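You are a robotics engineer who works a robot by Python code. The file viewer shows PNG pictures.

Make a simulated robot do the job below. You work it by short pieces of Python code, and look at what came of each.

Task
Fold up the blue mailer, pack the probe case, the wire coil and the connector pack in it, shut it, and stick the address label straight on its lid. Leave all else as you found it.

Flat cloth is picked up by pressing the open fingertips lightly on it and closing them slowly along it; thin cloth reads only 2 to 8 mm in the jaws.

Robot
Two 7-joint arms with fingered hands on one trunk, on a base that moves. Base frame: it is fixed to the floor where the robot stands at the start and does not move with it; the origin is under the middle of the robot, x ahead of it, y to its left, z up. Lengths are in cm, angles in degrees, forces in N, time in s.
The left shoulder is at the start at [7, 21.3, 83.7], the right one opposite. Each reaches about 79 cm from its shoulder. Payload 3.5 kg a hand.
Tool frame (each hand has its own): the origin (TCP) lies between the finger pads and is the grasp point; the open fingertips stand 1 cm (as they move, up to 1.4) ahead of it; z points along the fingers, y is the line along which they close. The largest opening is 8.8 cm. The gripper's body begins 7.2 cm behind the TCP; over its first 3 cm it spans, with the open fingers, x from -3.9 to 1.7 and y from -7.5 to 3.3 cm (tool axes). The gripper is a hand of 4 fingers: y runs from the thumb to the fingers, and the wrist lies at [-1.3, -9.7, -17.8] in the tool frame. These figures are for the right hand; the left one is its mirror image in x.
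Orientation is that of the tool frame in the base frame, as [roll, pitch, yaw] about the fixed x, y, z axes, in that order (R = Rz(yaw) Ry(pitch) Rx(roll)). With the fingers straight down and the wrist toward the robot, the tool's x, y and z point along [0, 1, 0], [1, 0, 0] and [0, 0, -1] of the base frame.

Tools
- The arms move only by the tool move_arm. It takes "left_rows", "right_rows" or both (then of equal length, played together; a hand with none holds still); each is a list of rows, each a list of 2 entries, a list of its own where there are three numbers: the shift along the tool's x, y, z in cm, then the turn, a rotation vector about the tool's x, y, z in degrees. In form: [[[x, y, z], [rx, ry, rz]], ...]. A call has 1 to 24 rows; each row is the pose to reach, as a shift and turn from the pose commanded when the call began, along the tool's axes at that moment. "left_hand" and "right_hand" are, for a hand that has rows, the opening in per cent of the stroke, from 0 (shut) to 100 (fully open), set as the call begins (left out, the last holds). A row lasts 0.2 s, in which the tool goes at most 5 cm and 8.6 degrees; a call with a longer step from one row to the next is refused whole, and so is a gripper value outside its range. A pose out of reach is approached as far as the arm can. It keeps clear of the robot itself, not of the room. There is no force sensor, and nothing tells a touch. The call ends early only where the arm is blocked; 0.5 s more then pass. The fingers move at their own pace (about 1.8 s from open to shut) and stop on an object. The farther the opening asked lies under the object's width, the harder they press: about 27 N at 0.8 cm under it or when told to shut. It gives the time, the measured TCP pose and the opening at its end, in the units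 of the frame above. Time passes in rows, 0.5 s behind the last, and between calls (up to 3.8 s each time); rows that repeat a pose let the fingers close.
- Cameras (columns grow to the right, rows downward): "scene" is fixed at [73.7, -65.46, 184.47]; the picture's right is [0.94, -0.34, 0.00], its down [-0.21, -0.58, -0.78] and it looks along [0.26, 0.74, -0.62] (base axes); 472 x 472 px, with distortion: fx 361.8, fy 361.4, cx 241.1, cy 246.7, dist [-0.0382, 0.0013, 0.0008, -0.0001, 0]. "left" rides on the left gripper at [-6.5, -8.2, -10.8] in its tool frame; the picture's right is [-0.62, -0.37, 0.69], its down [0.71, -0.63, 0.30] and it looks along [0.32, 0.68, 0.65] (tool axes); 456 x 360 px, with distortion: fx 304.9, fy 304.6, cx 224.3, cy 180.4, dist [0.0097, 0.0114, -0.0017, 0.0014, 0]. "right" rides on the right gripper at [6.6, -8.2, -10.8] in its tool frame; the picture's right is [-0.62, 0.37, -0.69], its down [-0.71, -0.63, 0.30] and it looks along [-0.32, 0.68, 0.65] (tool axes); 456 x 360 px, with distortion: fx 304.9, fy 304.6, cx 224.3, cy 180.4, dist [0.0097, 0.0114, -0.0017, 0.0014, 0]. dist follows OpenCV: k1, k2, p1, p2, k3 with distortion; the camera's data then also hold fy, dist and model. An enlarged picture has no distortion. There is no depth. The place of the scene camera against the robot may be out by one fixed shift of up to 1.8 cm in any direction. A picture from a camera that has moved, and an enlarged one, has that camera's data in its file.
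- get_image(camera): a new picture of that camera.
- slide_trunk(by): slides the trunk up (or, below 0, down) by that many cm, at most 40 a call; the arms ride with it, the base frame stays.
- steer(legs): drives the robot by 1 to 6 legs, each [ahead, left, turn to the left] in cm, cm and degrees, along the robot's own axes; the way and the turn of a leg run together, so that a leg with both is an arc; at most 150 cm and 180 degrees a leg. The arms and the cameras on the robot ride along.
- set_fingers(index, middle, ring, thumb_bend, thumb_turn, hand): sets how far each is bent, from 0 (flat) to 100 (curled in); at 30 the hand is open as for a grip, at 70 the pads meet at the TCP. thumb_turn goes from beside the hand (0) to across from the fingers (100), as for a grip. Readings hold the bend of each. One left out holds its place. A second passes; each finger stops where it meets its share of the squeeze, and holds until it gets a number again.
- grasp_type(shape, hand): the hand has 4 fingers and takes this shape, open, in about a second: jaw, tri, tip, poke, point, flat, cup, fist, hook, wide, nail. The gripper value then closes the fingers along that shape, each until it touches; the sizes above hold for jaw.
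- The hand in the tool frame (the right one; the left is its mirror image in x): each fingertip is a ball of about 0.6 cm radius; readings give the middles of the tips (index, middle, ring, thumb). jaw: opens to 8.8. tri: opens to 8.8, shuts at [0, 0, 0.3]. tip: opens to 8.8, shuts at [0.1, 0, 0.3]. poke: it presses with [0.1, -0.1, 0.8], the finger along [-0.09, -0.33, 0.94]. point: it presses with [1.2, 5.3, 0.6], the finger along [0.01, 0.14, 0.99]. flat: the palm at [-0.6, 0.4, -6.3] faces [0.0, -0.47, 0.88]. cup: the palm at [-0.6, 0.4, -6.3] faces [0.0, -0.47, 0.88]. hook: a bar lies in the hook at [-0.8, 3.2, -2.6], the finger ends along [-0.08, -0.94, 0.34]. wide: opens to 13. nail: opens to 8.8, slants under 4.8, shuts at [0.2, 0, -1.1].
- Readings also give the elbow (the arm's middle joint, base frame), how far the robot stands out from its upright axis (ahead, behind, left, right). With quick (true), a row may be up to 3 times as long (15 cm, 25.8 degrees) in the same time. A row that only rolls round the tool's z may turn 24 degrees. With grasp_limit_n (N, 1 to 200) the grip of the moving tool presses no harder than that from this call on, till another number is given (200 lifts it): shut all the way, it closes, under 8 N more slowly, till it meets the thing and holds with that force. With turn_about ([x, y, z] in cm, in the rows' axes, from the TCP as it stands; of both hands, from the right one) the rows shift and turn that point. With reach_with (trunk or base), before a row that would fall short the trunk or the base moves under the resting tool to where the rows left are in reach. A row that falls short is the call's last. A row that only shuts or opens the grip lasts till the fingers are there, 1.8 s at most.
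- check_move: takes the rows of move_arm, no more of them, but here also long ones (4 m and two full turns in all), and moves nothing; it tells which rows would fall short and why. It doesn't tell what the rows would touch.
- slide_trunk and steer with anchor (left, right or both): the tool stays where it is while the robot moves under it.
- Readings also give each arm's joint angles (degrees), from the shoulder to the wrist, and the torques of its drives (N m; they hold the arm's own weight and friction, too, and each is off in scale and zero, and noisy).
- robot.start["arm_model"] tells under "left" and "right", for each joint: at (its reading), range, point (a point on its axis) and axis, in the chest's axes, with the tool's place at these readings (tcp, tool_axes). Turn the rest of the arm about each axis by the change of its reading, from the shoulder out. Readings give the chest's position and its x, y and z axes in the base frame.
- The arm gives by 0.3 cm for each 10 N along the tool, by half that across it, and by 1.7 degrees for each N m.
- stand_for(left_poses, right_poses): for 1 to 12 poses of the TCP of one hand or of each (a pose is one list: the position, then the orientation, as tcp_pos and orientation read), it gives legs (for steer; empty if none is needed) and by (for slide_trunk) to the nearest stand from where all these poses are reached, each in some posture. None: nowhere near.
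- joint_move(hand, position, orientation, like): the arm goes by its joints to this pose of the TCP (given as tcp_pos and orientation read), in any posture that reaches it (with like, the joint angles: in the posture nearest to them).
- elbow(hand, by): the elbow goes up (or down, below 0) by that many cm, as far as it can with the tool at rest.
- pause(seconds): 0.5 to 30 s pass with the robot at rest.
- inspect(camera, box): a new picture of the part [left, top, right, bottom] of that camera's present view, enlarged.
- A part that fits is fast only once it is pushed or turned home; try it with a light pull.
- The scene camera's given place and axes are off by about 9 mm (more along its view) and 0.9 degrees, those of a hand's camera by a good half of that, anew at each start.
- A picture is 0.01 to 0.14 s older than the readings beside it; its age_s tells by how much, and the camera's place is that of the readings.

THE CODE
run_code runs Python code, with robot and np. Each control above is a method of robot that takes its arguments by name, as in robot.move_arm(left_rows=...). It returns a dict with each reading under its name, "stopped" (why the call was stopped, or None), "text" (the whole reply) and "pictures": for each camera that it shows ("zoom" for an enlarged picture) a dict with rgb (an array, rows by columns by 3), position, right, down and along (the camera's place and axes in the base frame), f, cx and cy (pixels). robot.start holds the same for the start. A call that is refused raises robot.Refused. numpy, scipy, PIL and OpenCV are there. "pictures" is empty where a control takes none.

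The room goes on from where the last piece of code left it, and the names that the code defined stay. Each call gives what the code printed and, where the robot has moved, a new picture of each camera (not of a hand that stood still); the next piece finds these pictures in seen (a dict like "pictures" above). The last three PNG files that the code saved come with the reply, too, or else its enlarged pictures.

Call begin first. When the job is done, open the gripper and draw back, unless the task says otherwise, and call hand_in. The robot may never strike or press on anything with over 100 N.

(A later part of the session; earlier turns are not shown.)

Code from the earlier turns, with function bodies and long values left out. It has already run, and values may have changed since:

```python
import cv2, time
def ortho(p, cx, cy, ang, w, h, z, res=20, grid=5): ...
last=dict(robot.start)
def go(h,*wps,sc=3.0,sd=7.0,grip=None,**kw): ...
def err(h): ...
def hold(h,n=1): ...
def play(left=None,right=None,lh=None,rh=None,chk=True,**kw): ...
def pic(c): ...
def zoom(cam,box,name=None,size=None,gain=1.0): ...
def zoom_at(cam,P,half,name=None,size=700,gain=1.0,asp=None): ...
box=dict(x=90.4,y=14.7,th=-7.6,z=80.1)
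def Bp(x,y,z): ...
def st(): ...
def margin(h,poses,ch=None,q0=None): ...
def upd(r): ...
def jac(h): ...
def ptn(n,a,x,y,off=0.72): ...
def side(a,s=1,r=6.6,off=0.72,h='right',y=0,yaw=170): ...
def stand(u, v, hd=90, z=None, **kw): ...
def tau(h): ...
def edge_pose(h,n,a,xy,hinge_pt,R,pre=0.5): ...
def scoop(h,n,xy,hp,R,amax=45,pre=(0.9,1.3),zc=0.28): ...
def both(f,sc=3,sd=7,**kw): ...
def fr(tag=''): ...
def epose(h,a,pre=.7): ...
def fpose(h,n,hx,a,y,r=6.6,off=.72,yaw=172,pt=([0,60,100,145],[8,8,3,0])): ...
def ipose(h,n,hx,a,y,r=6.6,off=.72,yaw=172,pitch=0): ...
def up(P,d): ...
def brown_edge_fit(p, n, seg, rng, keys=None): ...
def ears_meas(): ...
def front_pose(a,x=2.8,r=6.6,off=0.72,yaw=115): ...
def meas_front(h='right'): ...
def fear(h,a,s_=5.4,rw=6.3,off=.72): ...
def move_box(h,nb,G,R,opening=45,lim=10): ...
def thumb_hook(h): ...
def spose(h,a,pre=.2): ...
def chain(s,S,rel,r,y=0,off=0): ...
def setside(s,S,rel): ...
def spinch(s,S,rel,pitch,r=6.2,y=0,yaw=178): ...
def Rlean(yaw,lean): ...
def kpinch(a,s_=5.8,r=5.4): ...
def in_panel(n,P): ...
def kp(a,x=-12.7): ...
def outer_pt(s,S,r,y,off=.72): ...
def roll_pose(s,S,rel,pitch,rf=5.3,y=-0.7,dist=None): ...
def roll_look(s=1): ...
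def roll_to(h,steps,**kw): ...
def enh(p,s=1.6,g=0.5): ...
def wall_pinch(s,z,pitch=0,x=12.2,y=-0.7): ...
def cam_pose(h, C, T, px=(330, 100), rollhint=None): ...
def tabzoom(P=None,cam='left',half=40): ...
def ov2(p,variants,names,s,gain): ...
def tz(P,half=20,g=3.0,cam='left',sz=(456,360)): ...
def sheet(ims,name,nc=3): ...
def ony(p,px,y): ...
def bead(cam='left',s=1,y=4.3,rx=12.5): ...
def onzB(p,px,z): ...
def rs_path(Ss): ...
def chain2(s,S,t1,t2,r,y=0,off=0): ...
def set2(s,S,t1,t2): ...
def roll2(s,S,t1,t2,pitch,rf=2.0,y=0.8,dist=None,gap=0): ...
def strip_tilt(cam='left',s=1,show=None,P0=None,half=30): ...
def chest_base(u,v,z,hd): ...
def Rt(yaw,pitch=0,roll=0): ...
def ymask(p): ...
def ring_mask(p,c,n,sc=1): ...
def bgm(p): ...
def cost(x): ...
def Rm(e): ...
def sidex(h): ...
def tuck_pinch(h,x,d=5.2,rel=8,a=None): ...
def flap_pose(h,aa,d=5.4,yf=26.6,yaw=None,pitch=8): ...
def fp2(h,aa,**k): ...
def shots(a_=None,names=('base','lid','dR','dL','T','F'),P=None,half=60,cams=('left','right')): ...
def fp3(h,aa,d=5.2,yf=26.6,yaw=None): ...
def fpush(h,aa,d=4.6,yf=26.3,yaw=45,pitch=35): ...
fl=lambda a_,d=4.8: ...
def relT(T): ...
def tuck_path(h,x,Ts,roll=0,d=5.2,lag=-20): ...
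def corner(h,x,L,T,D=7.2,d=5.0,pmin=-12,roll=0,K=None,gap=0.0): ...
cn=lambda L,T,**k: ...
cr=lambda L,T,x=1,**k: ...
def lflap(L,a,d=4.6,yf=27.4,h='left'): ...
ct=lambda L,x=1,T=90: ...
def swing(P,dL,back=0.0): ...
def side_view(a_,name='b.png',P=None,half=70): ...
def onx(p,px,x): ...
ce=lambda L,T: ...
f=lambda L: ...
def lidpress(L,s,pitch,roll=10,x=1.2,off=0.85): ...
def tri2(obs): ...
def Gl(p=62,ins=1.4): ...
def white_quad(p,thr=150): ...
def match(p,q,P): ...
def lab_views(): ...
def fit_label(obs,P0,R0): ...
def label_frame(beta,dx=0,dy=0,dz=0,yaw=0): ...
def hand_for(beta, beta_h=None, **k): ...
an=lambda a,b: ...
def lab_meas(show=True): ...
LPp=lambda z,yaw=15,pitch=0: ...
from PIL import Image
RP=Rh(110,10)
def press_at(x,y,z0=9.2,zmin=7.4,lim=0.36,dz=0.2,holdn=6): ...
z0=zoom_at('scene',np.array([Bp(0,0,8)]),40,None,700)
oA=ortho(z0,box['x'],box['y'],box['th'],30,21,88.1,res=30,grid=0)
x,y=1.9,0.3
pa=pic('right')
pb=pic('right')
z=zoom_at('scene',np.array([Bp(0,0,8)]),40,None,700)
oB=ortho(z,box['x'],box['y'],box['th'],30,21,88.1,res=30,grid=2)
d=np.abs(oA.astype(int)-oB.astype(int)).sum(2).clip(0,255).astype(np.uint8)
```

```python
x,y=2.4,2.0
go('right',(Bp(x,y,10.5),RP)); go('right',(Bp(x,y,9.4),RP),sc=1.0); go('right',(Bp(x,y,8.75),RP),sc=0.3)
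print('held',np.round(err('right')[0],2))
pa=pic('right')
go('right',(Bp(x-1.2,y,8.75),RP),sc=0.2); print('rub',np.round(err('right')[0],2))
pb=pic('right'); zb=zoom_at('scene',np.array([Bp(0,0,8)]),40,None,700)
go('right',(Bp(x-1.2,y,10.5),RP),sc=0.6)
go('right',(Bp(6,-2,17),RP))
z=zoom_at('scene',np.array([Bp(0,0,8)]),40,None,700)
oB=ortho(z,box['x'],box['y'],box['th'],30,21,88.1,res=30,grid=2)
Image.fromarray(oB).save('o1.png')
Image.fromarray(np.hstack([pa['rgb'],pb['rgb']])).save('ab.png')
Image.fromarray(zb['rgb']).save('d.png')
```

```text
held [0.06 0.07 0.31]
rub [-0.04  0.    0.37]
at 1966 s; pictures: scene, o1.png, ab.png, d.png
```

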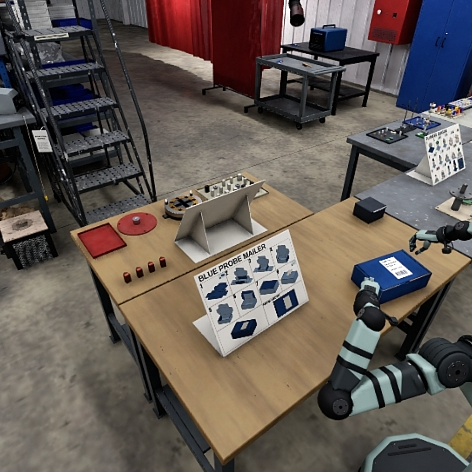

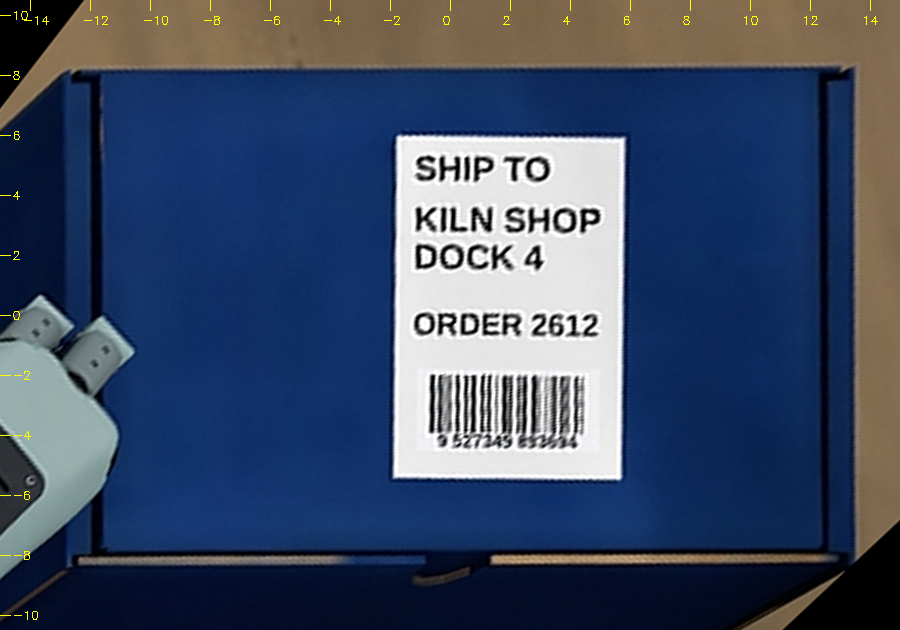

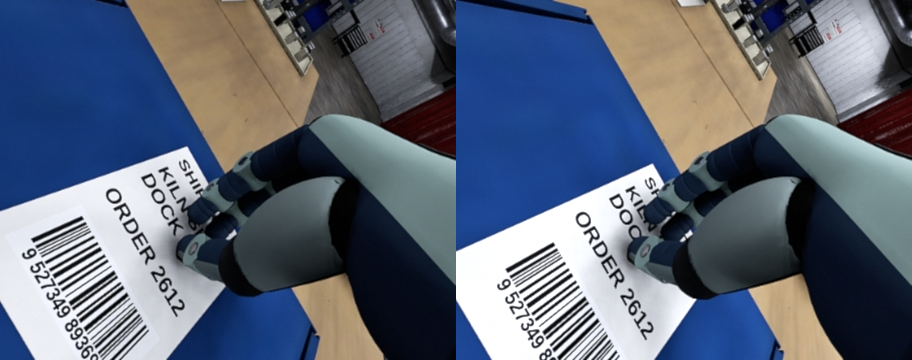

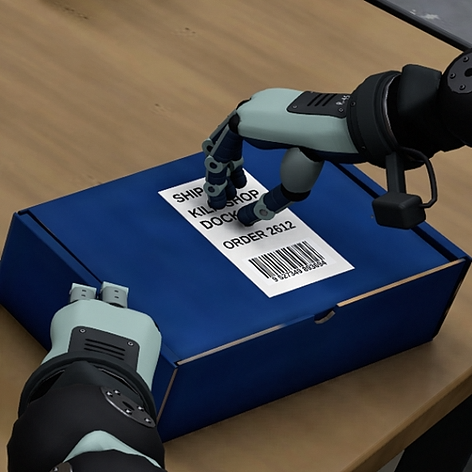

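```python
go('right',(Bp(8,-6,24),RP),grip=100)
tgt=(np.array([103,-2,108.]),Rt(100,25))
print(margin('right',[tgt],q0=last['right_joint angles'])[0][:2])
go('right',tgt)
upd(robot.pause(seconds=25))
z1=zoom('scene',[185,220,325,360],'card.png',900)
z2=zoom('scene',[335,185,455,305],'boxz.png',900)
st()
```

```text
(np.float64(25.765744765628355), array([128.4 ,  57.04,  85.  , 118.23,  46.87,  -0.66, -56.37]))
left err [ 0.14 -0.32 -0.42] [ 0.65 -0.32  0.5 ] bend [30.0, 30.0, 30.0, 34.0, 97.0] q [154. 110.  76. 145.  70. -12. -71.]
right err [ 0.08 -0.32  0.14] [ 0.05 -0.3  -0.1 ] bend [31.0, 30.0, 30.0, 34.0, 97.0] q [138.  56.  72. 119.  41.  -2. -54.]
at 1995 s; pictures: scene, right, card.png, boxz.png
```

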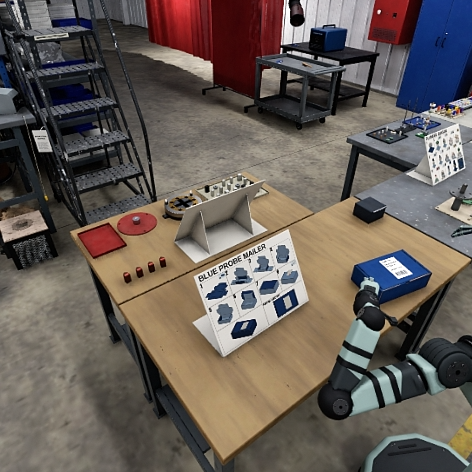

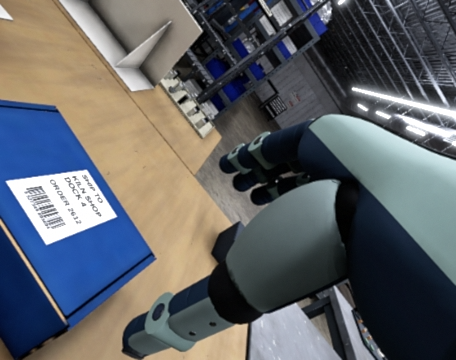

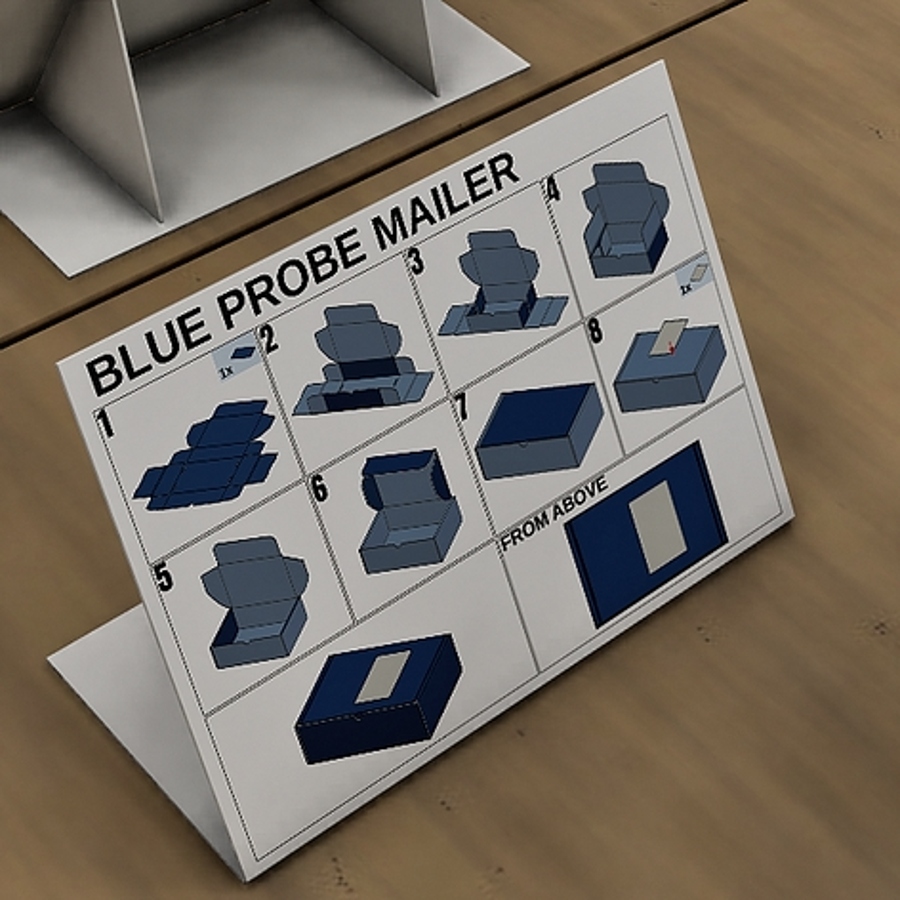

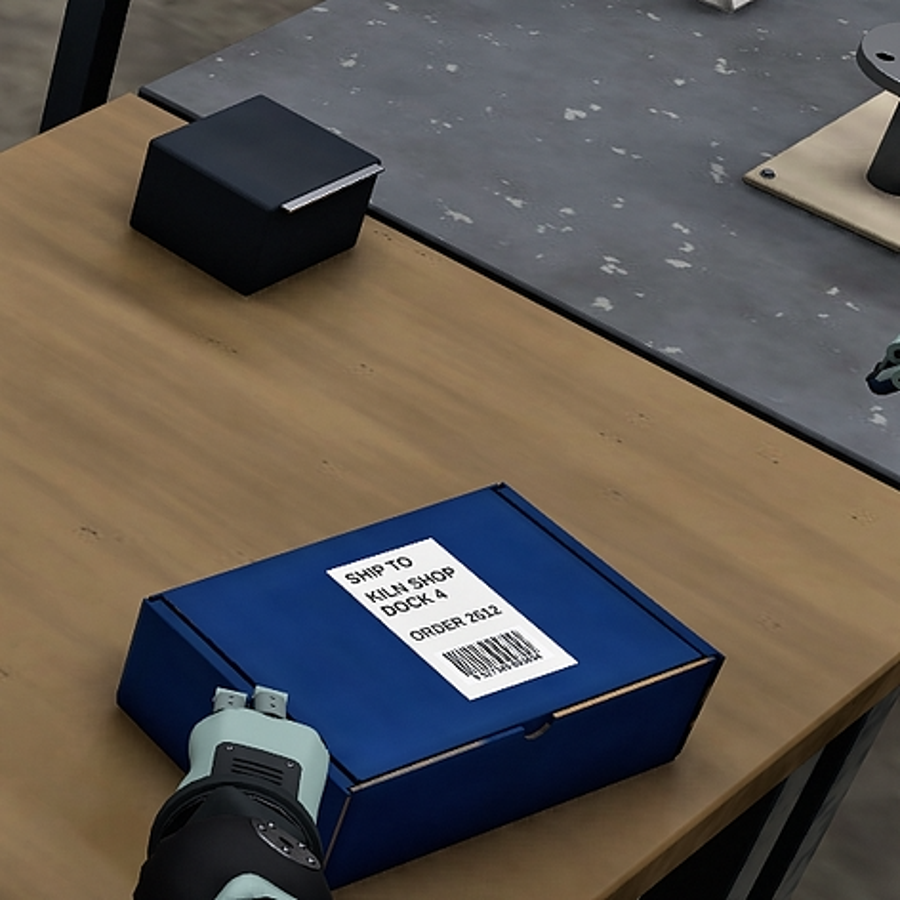

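```python
for t in [(np.array([52,4,100.]),Rt(45,25)),(np.array([50,8,100.]),Rt(50,25)),(np.array([48,4,102.]),Rt(55,25))]:
    print(margin('left',[t],q0=last['left_joint angles'])[0][:2])
go('left',(np.array([50,8,100.]),Rt(50,25)))
p=pic('scene')
s0=robot.start['pictures']['scene']['rgb']
Image.fromarray(np.hstack([cv2.resize(s0,None,fx=1.6,fy=1.6,interpolation=cv2.INTER_CUBIC),cv2.resize(p['rgb'],None,fx=1.6,fy=1.6,interpolation=cv2.INTER_CUBIC)])).save('cmp.png')
d=np.abs(s0.astype(int)-p['rgb'].astype(int)).sum(2).clip(0,255).astype(np.uint8); Image.fromarray(cv2.resize(d,None,fx=1.6,fy=1.6)).save('d.png')
z=zoom_at('scene',np.array([Bp(0,0,6)]),46,'z1.png',900)
```

```text
(np.float64(-0.9187838566919497), array([107.46, 130.35, 117.03, 144.  ,  56.56, -21.12, -73.6 ]))
(np.float64(4.159599582949312), array([106.05, 127.28, 114.41, 139.84,  56.76, -13.74, -74.5 ]))
(np.float64(-0.4904740219527697), array([106.12, 134.34, 126.09, 144.  ,  61.44, -20.87, -68.19]))
at 2000 s; pictures: scene, left, cmp.png, d.png, z1.png
```

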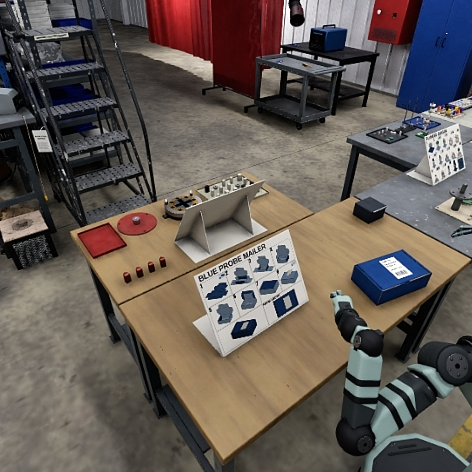

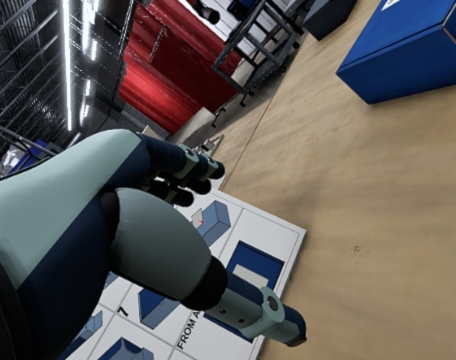

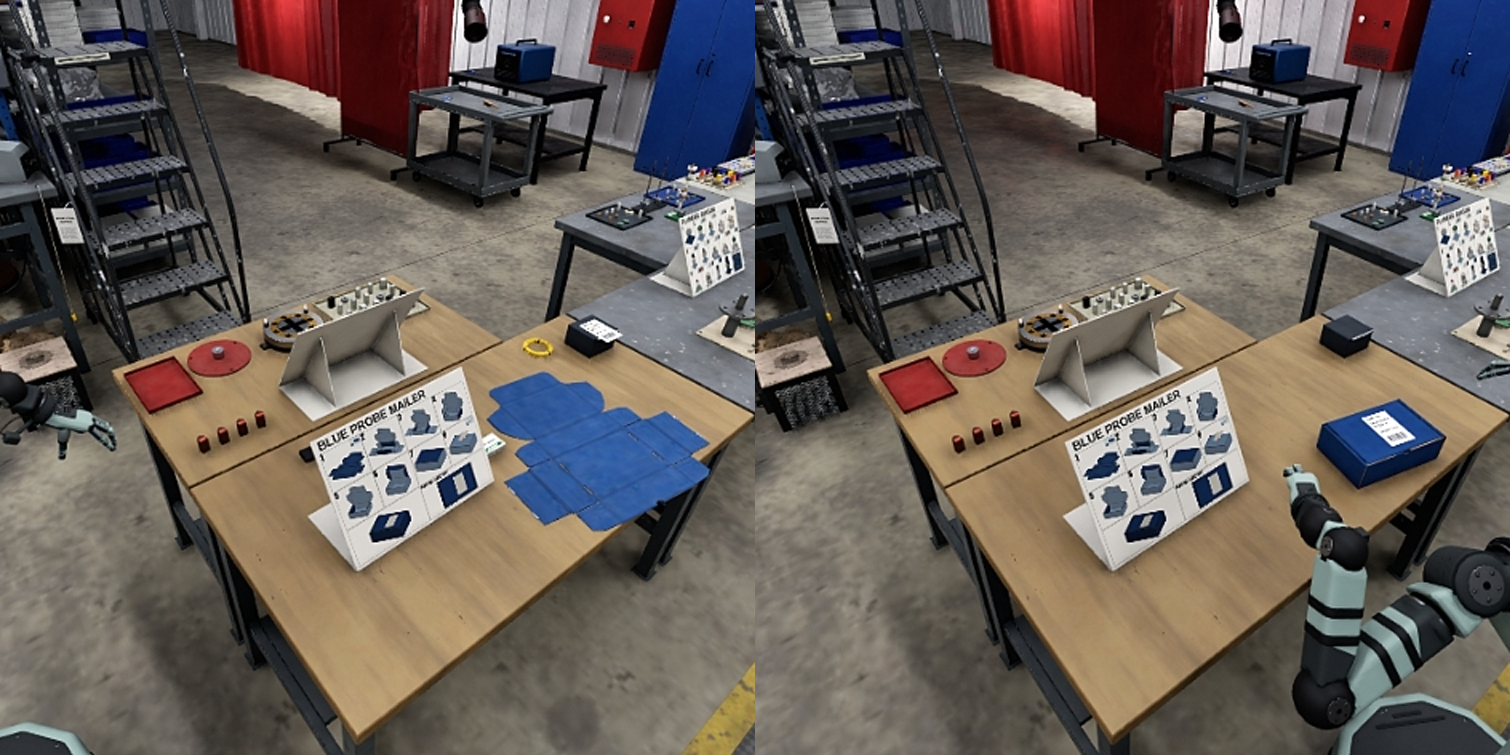

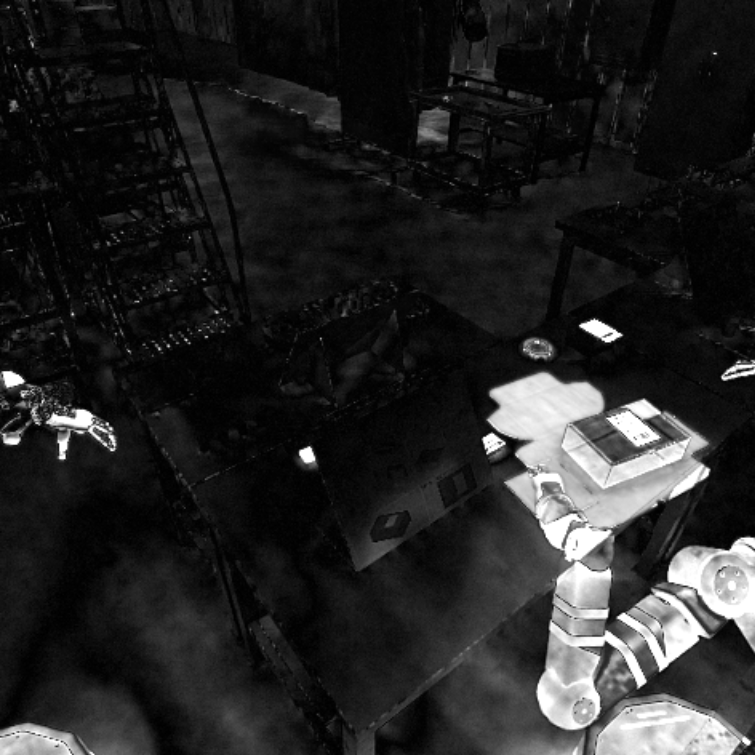

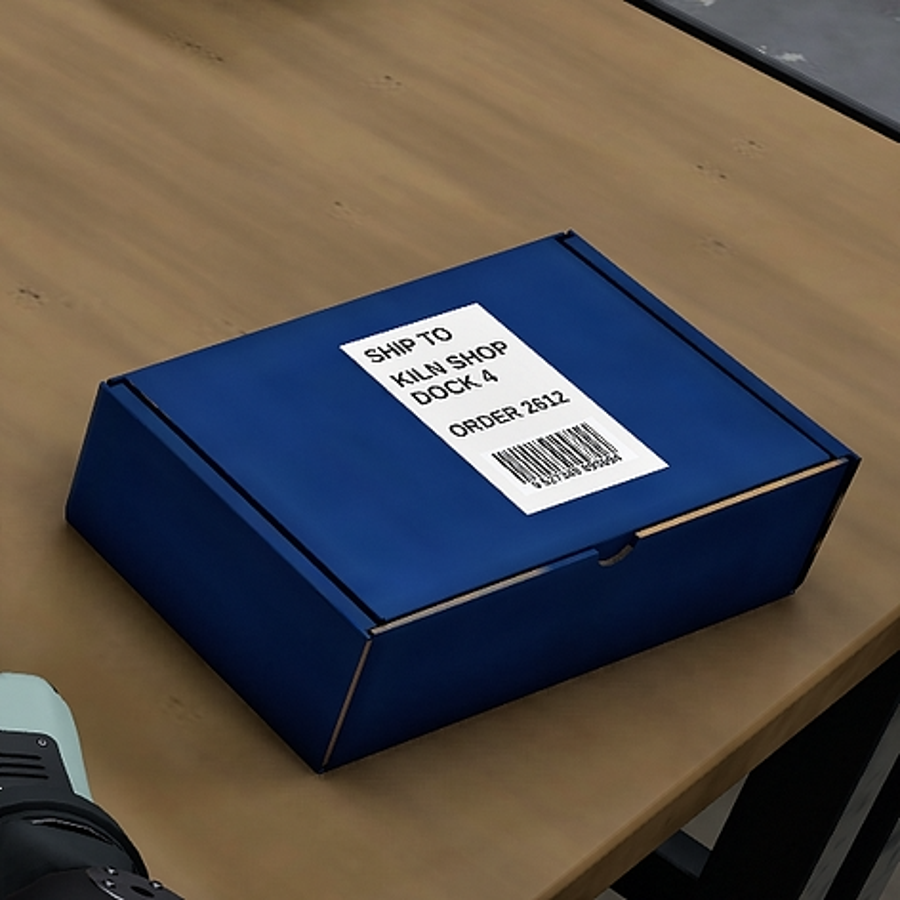

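Request:
hand_in()

```text
Handed in.
```

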